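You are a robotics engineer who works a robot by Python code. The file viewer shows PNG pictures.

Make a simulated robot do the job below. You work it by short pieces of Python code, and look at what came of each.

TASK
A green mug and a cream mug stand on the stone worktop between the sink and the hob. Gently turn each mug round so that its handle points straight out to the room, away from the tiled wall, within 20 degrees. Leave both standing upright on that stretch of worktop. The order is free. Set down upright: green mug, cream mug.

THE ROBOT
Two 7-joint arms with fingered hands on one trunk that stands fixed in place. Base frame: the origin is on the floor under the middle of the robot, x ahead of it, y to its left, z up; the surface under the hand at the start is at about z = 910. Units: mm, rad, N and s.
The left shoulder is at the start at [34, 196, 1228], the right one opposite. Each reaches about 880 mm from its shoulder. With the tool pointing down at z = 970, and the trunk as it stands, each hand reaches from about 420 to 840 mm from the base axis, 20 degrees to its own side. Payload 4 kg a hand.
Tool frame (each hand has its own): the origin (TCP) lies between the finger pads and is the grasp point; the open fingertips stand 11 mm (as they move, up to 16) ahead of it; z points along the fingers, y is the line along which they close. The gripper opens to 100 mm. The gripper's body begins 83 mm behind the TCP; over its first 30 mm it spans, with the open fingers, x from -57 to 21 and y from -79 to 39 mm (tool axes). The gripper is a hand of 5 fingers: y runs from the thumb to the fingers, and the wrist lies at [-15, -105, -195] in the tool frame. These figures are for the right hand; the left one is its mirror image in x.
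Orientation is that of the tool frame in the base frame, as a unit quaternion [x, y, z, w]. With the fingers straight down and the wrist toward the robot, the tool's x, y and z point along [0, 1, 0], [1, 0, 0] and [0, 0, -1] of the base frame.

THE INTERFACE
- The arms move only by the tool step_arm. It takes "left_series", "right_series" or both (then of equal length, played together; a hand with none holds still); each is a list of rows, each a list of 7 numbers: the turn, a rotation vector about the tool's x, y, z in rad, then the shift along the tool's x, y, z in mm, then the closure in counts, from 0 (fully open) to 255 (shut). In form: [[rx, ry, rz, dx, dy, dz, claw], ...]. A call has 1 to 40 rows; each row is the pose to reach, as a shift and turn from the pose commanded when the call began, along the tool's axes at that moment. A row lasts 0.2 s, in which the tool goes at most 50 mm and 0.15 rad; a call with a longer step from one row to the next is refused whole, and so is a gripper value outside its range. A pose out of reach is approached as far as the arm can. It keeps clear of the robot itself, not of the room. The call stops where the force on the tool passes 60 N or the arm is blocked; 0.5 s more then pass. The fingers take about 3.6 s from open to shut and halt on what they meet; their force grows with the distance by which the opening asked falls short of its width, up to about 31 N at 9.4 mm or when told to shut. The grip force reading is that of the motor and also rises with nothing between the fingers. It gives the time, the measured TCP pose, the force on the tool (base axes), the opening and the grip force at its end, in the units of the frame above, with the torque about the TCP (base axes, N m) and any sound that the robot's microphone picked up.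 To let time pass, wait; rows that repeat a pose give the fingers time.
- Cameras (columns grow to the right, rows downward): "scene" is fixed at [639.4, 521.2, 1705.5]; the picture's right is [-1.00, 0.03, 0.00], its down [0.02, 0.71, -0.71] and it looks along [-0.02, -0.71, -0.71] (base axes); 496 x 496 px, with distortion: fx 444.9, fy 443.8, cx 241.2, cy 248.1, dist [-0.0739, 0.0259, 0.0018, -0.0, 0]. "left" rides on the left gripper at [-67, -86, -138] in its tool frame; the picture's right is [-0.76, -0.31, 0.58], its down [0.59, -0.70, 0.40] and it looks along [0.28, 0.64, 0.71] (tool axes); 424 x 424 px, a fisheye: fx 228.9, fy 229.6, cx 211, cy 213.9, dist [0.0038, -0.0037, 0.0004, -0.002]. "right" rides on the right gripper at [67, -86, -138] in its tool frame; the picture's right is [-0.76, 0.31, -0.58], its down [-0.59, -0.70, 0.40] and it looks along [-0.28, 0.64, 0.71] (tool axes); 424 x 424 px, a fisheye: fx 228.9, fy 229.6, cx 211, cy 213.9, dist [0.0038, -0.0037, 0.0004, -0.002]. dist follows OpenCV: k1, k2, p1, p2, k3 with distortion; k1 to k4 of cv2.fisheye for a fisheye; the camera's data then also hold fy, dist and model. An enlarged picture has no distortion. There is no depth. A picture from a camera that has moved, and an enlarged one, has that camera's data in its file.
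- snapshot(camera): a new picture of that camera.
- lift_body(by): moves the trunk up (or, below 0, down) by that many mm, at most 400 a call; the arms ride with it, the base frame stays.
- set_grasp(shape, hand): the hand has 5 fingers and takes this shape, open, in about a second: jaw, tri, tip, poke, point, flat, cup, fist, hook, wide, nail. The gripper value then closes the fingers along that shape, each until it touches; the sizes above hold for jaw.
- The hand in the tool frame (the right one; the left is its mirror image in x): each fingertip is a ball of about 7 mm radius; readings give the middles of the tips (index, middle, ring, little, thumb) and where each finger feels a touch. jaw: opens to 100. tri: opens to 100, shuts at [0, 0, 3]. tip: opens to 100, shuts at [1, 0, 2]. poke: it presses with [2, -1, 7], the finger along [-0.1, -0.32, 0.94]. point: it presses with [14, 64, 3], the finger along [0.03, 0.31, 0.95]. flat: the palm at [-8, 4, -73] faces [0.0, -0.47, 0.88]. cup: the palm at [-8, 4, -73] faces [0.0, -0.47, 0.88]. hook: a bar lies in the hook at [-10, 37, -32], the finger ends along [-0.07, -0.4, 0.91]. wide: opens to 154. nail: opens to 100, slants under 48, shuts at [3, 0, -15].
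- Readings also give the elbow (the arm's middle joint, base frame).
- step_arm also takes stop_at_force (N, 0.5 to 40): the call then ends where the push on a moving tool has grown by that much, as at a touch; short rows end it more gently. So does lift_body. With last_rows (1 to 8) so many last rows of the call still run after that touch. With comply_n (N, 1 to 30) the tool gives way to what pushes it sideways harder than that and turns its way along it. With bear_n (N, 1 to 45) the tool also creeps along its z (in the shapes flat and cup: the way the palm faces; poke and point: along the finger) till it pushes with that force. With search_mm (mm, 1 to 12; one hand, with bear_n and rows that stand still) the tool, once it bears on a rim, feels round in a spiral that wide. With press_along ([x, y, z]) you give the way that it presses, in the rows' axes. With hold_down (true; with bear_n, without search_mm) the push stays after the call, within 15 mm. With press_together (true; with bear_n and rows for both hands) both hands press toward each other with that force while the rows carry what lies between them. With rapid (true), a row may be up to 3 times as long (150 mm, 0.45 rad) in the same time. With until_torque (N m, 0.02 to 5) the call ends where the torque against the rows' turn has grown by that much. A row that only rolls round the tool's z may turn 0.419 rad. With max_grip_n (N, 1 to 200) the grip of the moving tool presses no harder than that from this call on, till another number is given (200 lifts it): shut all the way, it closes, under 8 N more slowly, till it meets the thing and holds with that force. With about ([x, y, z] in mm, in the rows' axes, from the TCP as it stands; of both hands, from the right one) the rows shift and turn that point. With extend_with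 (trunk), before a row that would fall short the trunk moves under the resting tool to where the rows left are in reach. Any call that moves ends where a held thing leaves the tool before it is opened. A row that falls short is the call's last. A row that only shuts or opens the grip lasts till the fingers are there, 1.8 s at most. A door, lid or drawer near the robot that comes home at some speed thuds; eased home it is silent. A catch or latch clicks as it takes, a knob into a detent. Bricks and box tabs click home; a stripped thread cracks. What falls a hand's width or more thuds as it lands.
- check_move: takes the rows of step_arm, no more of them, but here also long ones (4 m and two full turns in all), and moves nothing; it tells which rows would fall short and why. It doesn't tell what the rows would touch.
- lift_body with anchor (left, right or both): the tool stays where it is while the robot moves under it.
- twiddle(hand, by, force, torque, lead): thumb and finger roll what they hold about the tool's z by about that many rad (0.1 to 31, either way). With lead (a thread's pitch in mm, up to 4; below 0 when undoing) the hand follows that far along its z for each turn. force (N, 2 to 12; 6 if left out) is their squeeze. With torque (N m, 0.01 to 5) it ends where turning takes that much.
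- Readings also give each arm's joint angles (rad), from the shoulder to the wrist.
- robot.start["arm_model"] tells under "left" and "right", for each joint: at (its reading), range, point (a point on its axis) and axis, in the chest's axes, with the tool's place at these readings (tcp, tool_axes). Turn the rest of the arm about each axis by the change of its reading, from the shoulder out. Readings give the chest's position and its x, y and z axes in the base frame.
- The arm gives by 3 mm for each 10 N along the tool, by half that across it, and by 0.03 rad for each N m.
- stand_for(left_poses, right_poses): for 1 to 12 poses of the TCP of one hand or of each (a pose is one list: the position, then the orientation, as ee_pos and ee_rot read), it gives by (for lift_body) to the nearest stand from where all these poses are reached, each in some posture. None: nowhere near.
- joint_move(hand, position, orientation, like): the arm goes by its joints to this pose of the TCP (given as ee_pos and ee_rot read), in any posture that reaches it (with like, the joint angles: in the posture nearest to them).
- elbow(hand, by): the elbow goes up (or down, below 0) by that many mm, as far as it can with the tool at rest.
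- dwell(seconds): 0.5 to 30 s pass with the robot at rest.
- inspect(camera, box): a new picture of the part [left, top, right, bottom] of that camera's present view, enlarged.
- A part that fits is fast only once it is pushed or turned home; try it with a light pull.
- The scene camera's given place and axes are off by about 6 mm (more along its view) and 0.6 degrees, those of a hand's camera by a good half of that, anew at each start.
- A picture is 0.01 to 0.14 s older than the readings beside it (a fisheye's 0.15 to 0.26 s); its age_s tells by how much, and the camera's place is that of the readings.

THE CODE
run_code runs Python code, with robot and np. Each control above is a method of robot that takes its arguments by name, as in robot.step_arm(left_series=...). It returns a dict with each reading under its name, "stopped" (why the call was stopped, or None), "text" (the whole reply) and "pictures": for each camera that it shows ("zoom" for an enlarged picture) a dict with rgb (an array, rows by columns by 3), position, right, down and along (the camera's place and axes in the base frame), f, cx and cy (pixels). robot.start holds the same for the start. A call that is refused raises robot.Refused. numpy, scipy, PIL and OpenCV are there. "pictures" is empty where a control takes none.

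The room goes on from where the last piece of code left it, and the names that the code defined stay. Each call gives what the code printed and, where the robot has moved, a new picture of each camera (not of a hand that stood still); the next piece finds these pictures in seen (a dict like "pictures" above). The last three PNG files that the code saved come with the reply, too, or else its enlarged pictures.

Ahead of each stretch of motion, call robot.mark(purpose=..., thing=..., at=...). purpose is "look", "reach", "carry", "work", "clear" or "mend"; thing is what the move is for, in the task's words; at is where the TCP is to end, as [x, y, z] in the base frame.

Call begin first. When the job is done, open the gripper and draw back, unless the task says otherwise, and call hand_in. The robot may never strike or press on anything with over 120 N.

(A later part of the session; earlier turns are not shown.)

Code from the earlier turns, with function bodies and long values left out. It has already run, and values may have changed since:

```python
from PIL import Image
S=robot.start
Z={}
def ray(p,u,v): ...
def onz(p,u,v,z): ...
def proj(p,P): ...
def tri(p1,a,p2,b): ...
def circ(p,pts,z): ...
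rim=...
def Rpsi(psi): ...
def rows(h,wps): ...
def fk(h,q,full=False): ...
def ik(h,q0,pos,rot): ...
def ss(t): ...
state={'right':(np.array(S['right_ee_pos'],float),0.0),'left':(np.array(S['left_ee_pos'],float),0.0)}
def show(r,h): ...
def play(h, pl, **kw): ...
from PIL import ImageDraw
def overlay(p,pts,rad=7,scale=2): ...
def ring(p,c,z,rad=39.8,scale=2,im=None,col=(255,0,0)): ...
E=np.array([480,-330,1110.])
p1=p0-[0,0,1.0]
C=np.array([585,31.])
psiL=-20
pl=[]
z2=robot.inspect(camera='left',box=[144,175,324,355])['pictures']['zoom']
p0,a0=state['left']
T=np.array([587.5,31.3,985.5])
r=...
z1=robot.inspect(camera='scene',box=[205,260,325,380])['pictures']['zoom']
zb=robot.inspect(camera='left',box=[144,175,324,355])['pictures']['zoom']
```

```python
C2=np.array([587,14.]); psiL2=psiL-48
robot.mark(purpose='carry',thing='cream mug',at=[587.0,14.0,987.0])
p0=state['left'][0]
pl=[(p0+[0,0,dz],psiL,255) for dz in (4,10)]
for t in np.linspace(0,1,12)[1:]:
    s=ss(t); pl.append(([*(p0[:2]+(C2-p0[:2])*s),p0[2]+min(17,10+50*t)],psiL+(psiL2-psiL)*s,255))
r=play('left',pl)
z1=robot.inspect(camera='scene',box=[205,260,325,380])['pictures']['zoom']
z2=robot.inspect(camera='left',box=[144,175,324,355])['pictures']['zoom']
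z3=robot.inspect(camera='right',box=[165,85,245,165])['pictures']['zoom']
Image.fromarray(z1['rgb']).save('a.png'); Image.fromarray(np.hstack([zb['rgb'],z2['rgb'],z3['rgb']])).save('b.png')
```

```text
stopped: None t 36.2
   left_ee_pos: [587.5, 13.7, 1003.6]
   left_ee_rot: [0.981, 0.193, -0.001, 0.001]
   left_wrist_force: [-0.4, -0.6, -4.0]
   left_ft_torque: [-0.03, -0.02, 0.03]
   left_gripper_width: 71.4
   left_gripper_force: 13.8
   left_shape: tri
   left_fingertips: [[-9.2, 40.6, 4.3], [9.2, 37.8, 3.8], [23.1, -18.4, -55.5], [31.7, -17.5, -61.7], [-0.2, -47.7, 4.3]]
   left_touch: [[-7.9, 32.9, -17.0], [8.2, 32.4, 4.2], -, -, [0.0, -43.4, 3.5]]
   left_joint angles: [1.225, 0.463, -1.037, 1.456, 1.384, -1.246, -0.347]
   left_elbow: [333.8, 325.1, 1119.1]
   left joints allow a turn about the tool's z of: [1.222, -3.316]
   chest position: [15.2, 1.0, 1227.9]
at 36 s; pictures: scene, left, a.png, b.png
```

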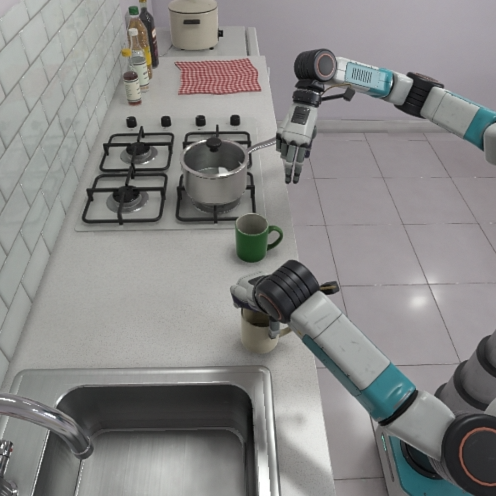

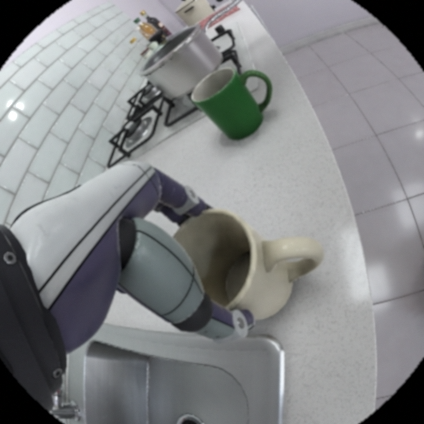

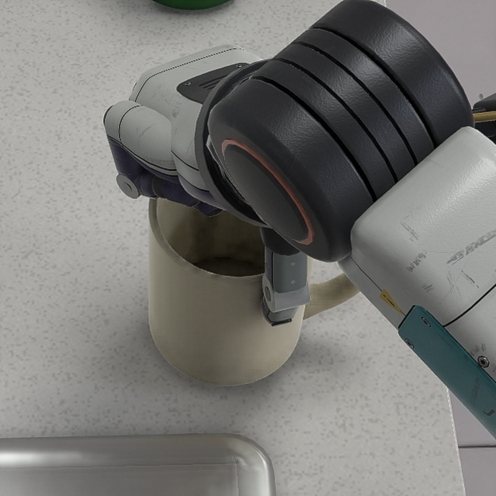

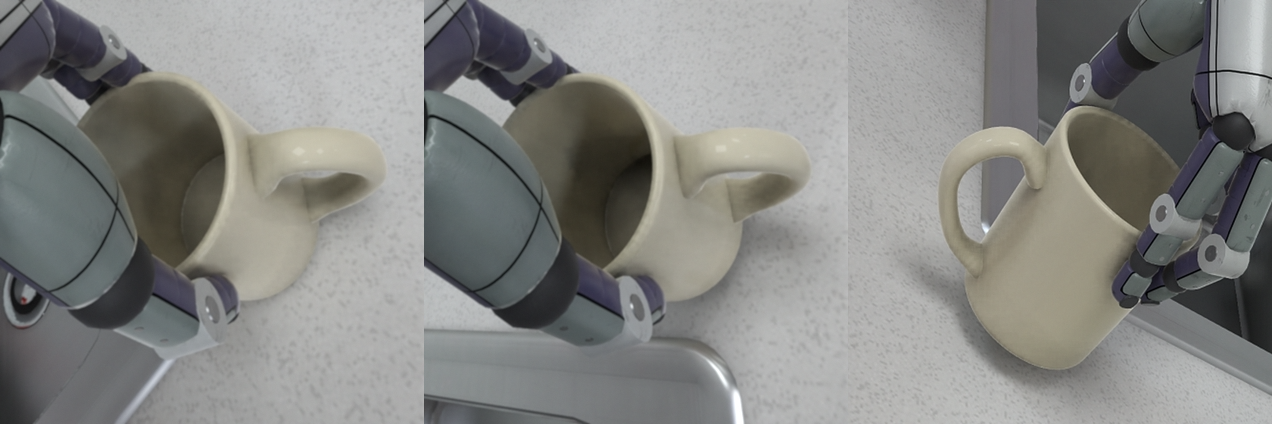

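```python
r=play('left',[([*C2,z],psiL2,255) for z in (999,995.5,992.5,990.5,989,987.5,986,985,984)],stop_at_force=4)
```

```text
stopped: stopped in row 9 (left hand): the force on the tool changed by as much as was asked; the commanded pose now lies on the row's line, as far along as the tool got t 38.6
   left_ee_pos: [587.5, 12.0, 988.5]
   left_ee_rot: [0.981, 0.194, -0.001, 0.0]
   left_wrist_force: [-1.1, 0.2, -0.4]
   left_ft_torque: [0.05, 0.02, 0.0]
   left_gripper_width: 71.4
   left_gripper_force: 13.6
   left_shape: tri
   left_fingertips: [[-9.2, 40.6, 4.3], [9.2, 37.8, 3.8], [23.1, -18.4, -55.5], [31.7, -17.5, -61.7], [-0.2, -47.7, 4.3]]
   left_touch: [[-7.7, 33.1, -18.3], [9.0, 32.6, 3.5], -, -, [-0.1, -43.1, 3.3]]
   left_joint angles: [1.203, 0.459, -1.042, 1.445, 1.368, -1.227, -0.358]
   left_elbow: [333.6, 326.4, 1113.6]
   left joints allow a turn about the tool's z of: [1.222, -3.316]
   chest position: [14.9, 1.0, 1227.9]
   stopped in row 9 (left hand): the force on the tool changed by as much as was asked; the commanded pose now lies on the row's line, as far along as the tool got
at 39 s; pictures: scene, left
```

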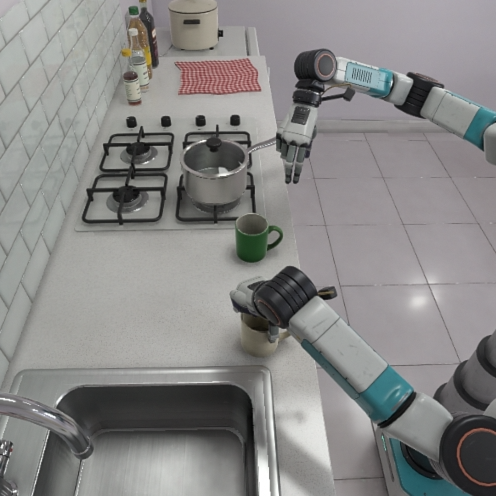

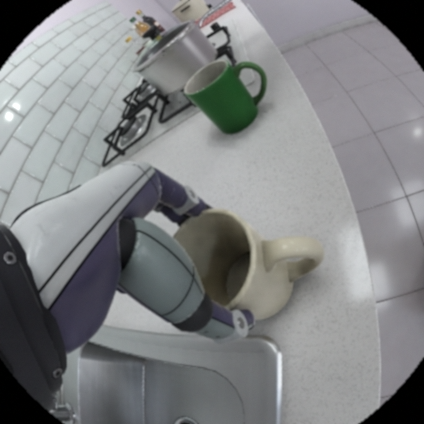

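```python
E=np.array([465,150,1130.])
robot.mark(purpose='clear',thing='cream mug',at=E.tolist())
p1,a0=state['left']
r=play('left',[(p1,a0,0)])
if r['left_gripper_width']>95:
    pl=[]
    for t in np.linspace(0,1,14)[1:]:
        s=ss((t-0.3)/0.7); p=p1+(E-p1)*s; p[2]=p1[2]+(E[2]-p1[2])*ss(t/0.8)
        pl.append((p,a0+(-40-a0)*s,0))
    r=play('left',pl)
Z['sg4']=robot.inspect(camera='scene',box=[217,200,297,280])['pictures']['zoom']
Z['sc4']=robot.inspect(camera='scene',box=[228,288,308,368])['pictures']['zoom']
Image.fromarray(np.hstack([Z['sg4']['rgb'],Z['sc4']['rgb']])).save('a.png')
pl_=robot.snapshot(camera='left')['pictures']['left']
ims=[]
for k,c,w in (('lg4',[580,-246,965],38),('lc4',[572,16,965],58)):
    u,v=proj(pl_,np.array(c,float))[0]
    Z[k]=robot.inspect(camera='left',box=[int(max(0,u-w)),int(max(0,v-w)),int(min(423,u+w)),int(min(423,v+w))])['pictures']['zoom']
    Image.fromarray(Z[k]['rgb']).save(k+'.png')
```

```text
stopped: None t 39.3
   left_ee_pos: [587.2, 12.4, 988.4]
   left_ee_rot: [0.981, 0.194, -0.001, 0.0]
   left_wrist_force: [0.0, -0.6, 0.9]
   left_ft_torque: [0.0, -0.01, 0.02]
   left_gripper_width: 80.2
   left_gripper_force: 0.1
   left_shape: tri
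   left_fingertips: [[-9.0, 43.9, 2.8], [10.2, 39.8, 3.4], [22.8, -17.7, -53.8], [32.5, -17.0, -62.6], [-0.9, -49.6, 2.6]]
   left_touch: [[-6.6, 34.4, -17.1], -, -, -, [0.7, -42.7, 2.9]]
   left_joint angles: [1.201, 0.461, -1.042, 1.449, 1.368, -1.225, -0.358]
   left_elbow: [329.7, 324.9, 1114.9]
   left joints allow a turn about the tool's z of: [1.222, -3.316]
   chest position: [14.9, 0.9, 1227.9]
at 40 s; pictures: scene, left, a.png, lg4.png, lc4.png
```

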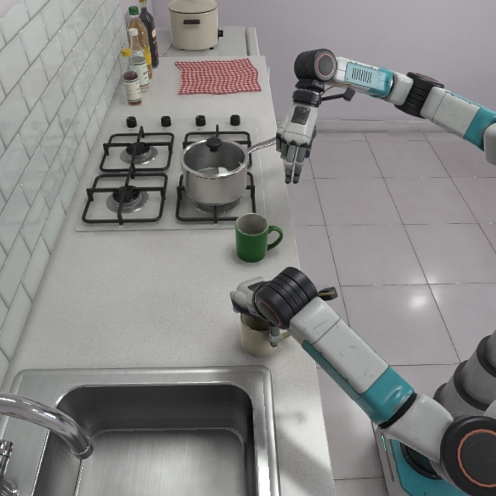

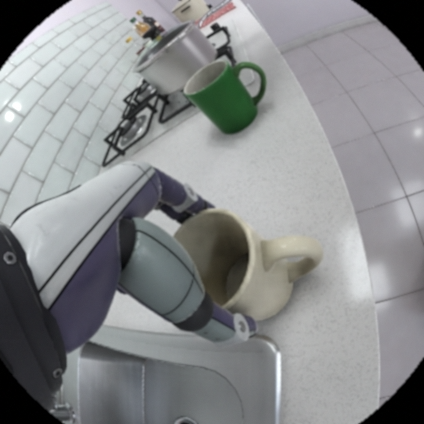

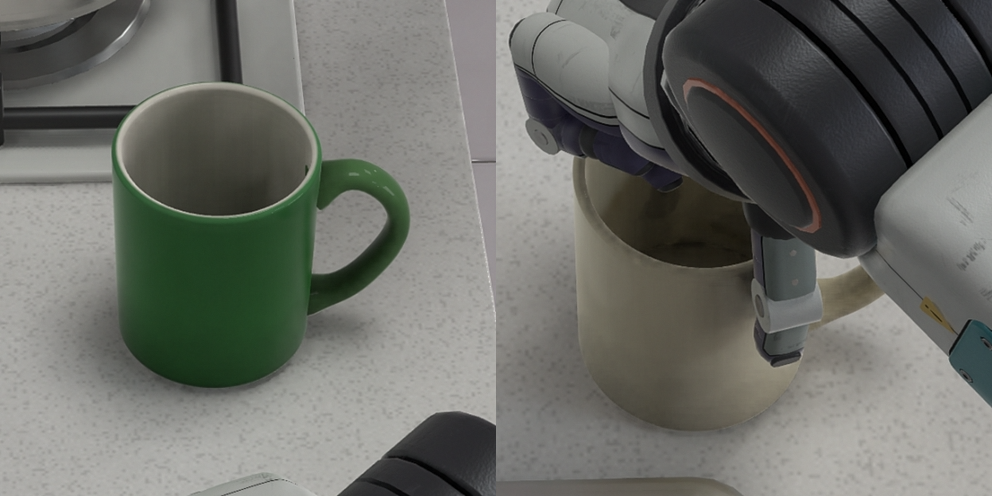

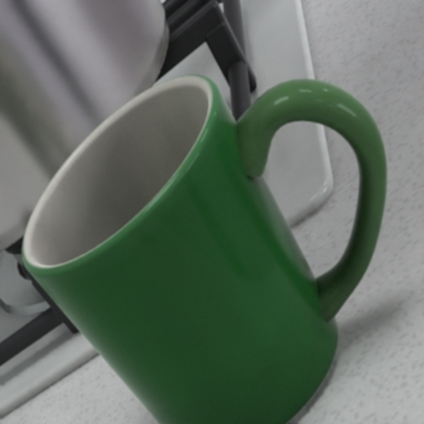

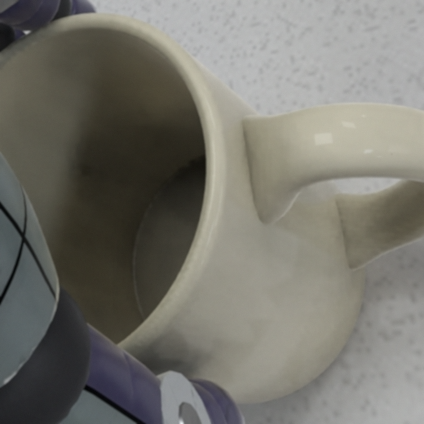

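```python
r=play('left',[(p1,a0,0)]*3)
if r['left_gripper_width']>93:
    pl=[]
    for t in np.linspace(0,1,14)[1:]:
        s=ss((t-0.3)/0.7); p=p1+(E-p1)*s; p[2]=p1[2]+(E[2]-p1[2])*ss(t/0.8)
        pl.append((p,a0+(-40-a0)*s,0))
    r=play('left',pl)
Z['sg4']=robot.inspect(camera='scene',box=[217,200,297,280])['pictures']['zoom']
Z['sc4']=robot.inspect(camera='scene',box=[228,288,308,368])['pictures']['zoom']
Image.fromarray(np.hstack([Z['sg4']['rgb'],Z['sc4']['rgb']])).save('a.png')
pl_=robot.snapshot(camera='left')['pictures']['left']
for k,c,w in (('lg4',[580,-246,965],38),('lc4',[572,16,965],58)):
    u,v=proj(pl_,np.array(c,float))[0]
    Z[k]=robot.inspect(camera='left',box=[int(max(0,u-w)),int(max(0,v-w)),int(min(423,u+w)),int(min(423,v+w))])['pictures']['zoom']
    Image.fromarray(Z[k]['rgb']).save(k+'.png')
```

```text
stopped: None t 40.5
   left_ee_pos: [587.5, 12.5, 988.6]
   left_ee_rot: [0.981, 0.194, -0.001, 0.0]
   left_wrist_force: [0.4, 0.0, 0.8]
   left_mean force: [0.21, -0.24, -0.21]
   left_ft_torque: [-0.02, -0.01, -0.03]
   left_gripper_width: 98.1
   left_gripper_force: 0.0
   left_shape: tri
   left_fingertips: [[-9.4, 56.0, 0.4], [8.8, 56.9, 3.7], [22.6, -16.3, -41.3], [33.0, -16.0, -48.5], [0.1, -57.9, 3.2]]
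   left_joint angles: [1.201, 0.461, -1.04, 1.447, 1.37, -1.227, -0.36]
   left_elbow: [331.0, 324.4, 1113.7]
   left joints allow a turn about the tool's z of: [1.222, -3.316]
   chest position: [14.9, 1.0, 1227.9]
stopped: None t 43.6
   left_ee_pos: [464.7, 150.6, 1130.7]
   left_ee_rot: [0.908, 0.419, 0.0, 0.002]
   left_wrist_force: [0.2, 0.4, -0.2]
   left_ft_torque: [-0.02, 0.01, 0.0]
   left_gripper_width: 98.1
   left_gripper_force: 0.1
   left_shape: tri
   left_fingertips: [[-9.4, 56.0, 0.4], [8.8, 56.9, 3.7], [22.6, -16.3, -41.3], [33.0, -16.0, -48.5], [0.1, -57.9, 3.2]]
   left_joint angles: [1.272, 0.976, -0.833, 2.129, 1.408, -1.442, 0.353]
   left_elbow: [241.3, 468.4, 1177.0]
   left joints allow a turn about the tool's z of: [3.316, -2.967]
   chest position: [15.3, 0.1, 1229.0]
at 44 s; pictures: scene, left, a.png, lg4.png, lc4.png
```

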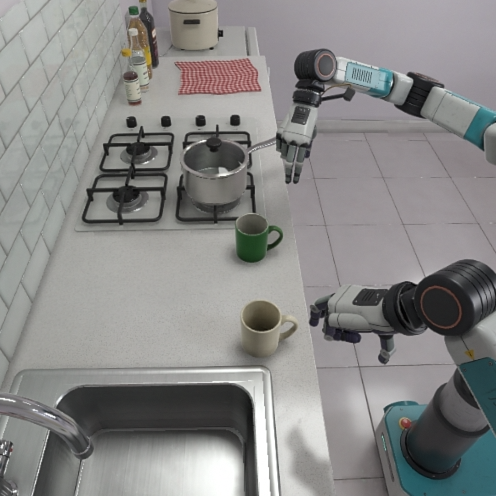

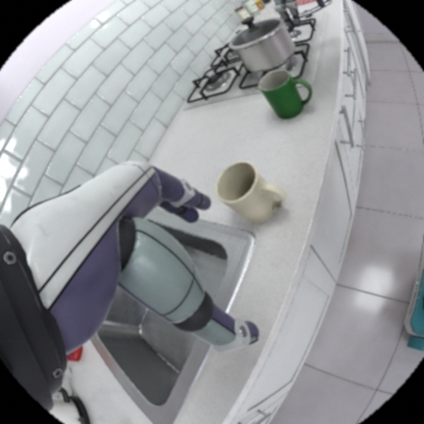

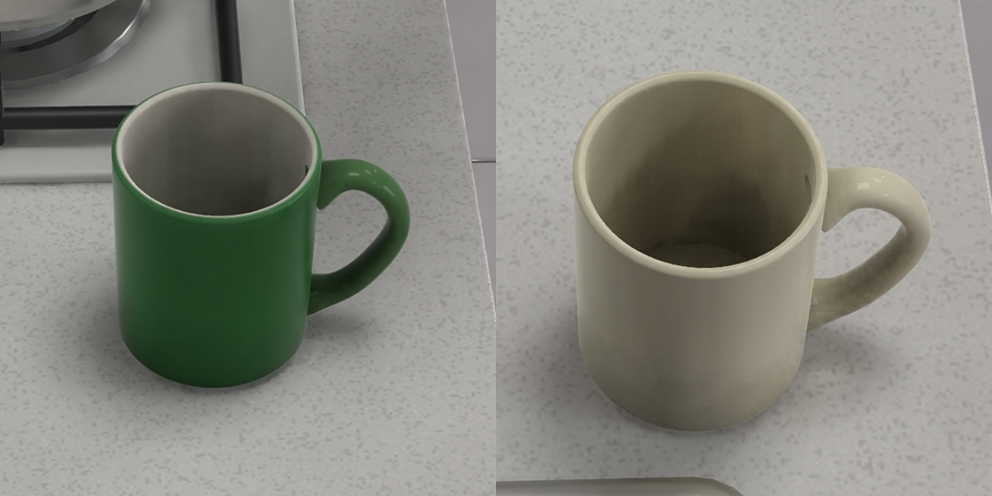

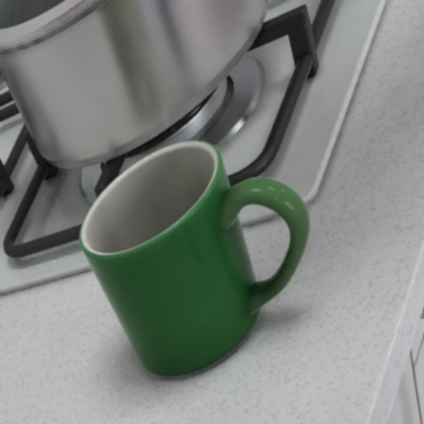

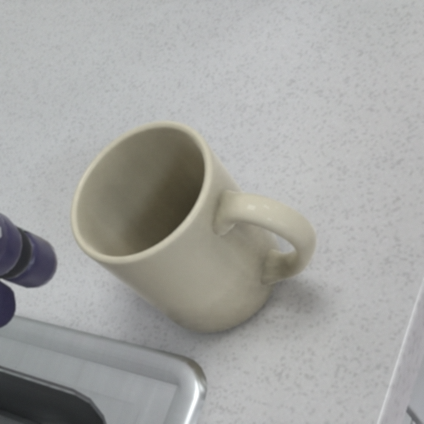

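```python
rim['sg4']=[(111,152),(322,152),(214,82),(220,223),(140,103),(294,105),(140,197),(298,197)]
rim['sc4']=[(573-496,178),(828-496,178),(699-496,71),(702-496,278),(610-496,100),(790-496,101),(610-496,249),(794-496,247)]
rim['lc4']=[(72,215),(165,122),(213,175),(125,264),(105,148),(200,137),(185,238),(85,252)]
for k,uv in (('sg4',(355,169)),('sc4',(862-496,181)),('lc4',(250,205))):
    c,e=circ(Z[k],rim[k],1002)
    print(k,c,e,[round(np.degrees(np.arctan2(*(onz(Z[k],*uv,z)[:2]-c[:2])[::-1]))%360,1) for z in (990,994,998)])
Z['rg5']=robot.inspect(camera='right',box=[160,195,250,285])['pictures']['zoom']
im=None
for k,c in (('rg5',(595.5,-246.5)),):
    p=Z[k]; im=ring(p,c,1002); d=ImageDraw.Draw(im)
    for ang,col in ((160,'blue'),(180,'red'),(200,'blue')):
        t=np.linspace(-1.5,1.5,25); rr=39+31*np.cos(t); a=np.radians(ang)
        for u,v in (proj(p,np.stack([c[0]+rr*np.cos(a),c[1]+rr*np.sin(a),962+29*np.sin(t)],1))+.5)*2: d.ellipse([u-2,v-2,u+2,v+2],fill=col)
im.save('a.png')
now=robot.snapshot(camera='scene')['pictures']['scene']
Image.fromarray(np.hstack([S['pictures']['scene']['rgb'],now['rgb']])).save('b.png')
```

```text
sg4 [ 591.7 -258.8   40.1] 0.7 [np.float64(180.9), np.float64(176.2), np.float64(171.5)]
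sc4 [586.3   7.4  40.3] 0.7 [np.float64(183.8), np.float64(180.6), np.float64(177.4)]
lc4 [584.5  18.9  40. ] 1.9 [np.float64(184.0), np.float64(181.8), np.float64(179.8)]
at 44 s; pictures: a.png, b.png
```

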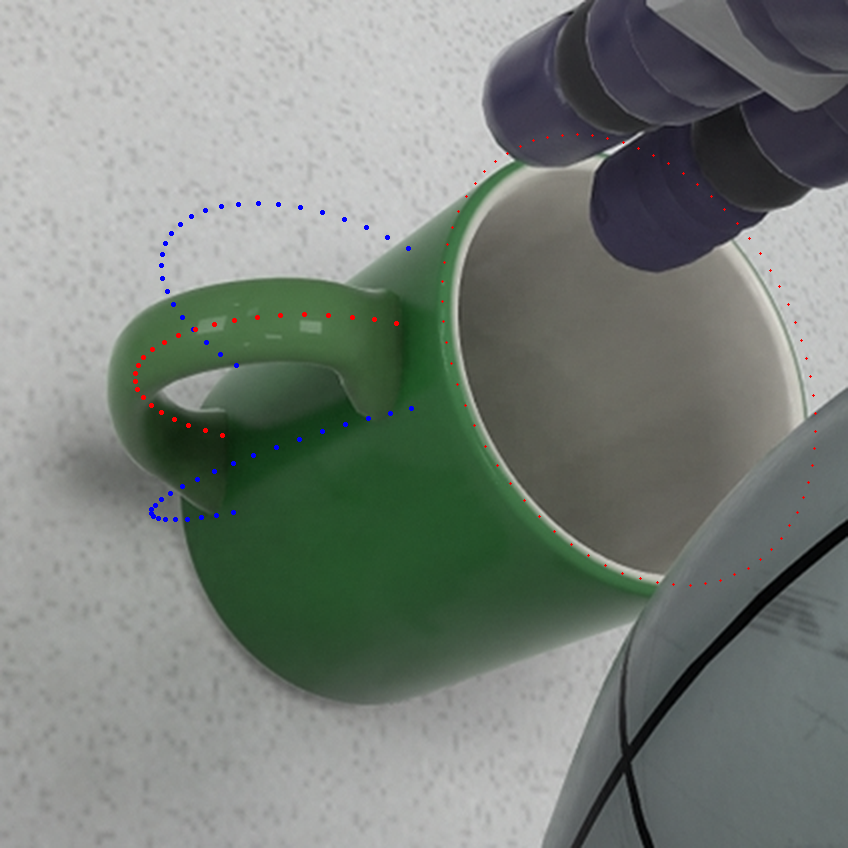

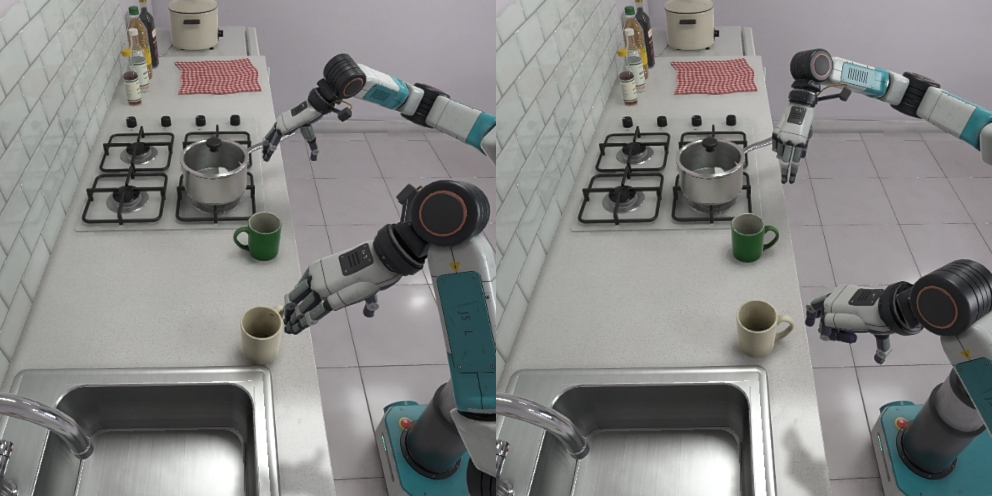

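Request:
hand_in()

```text
Handed in.
```

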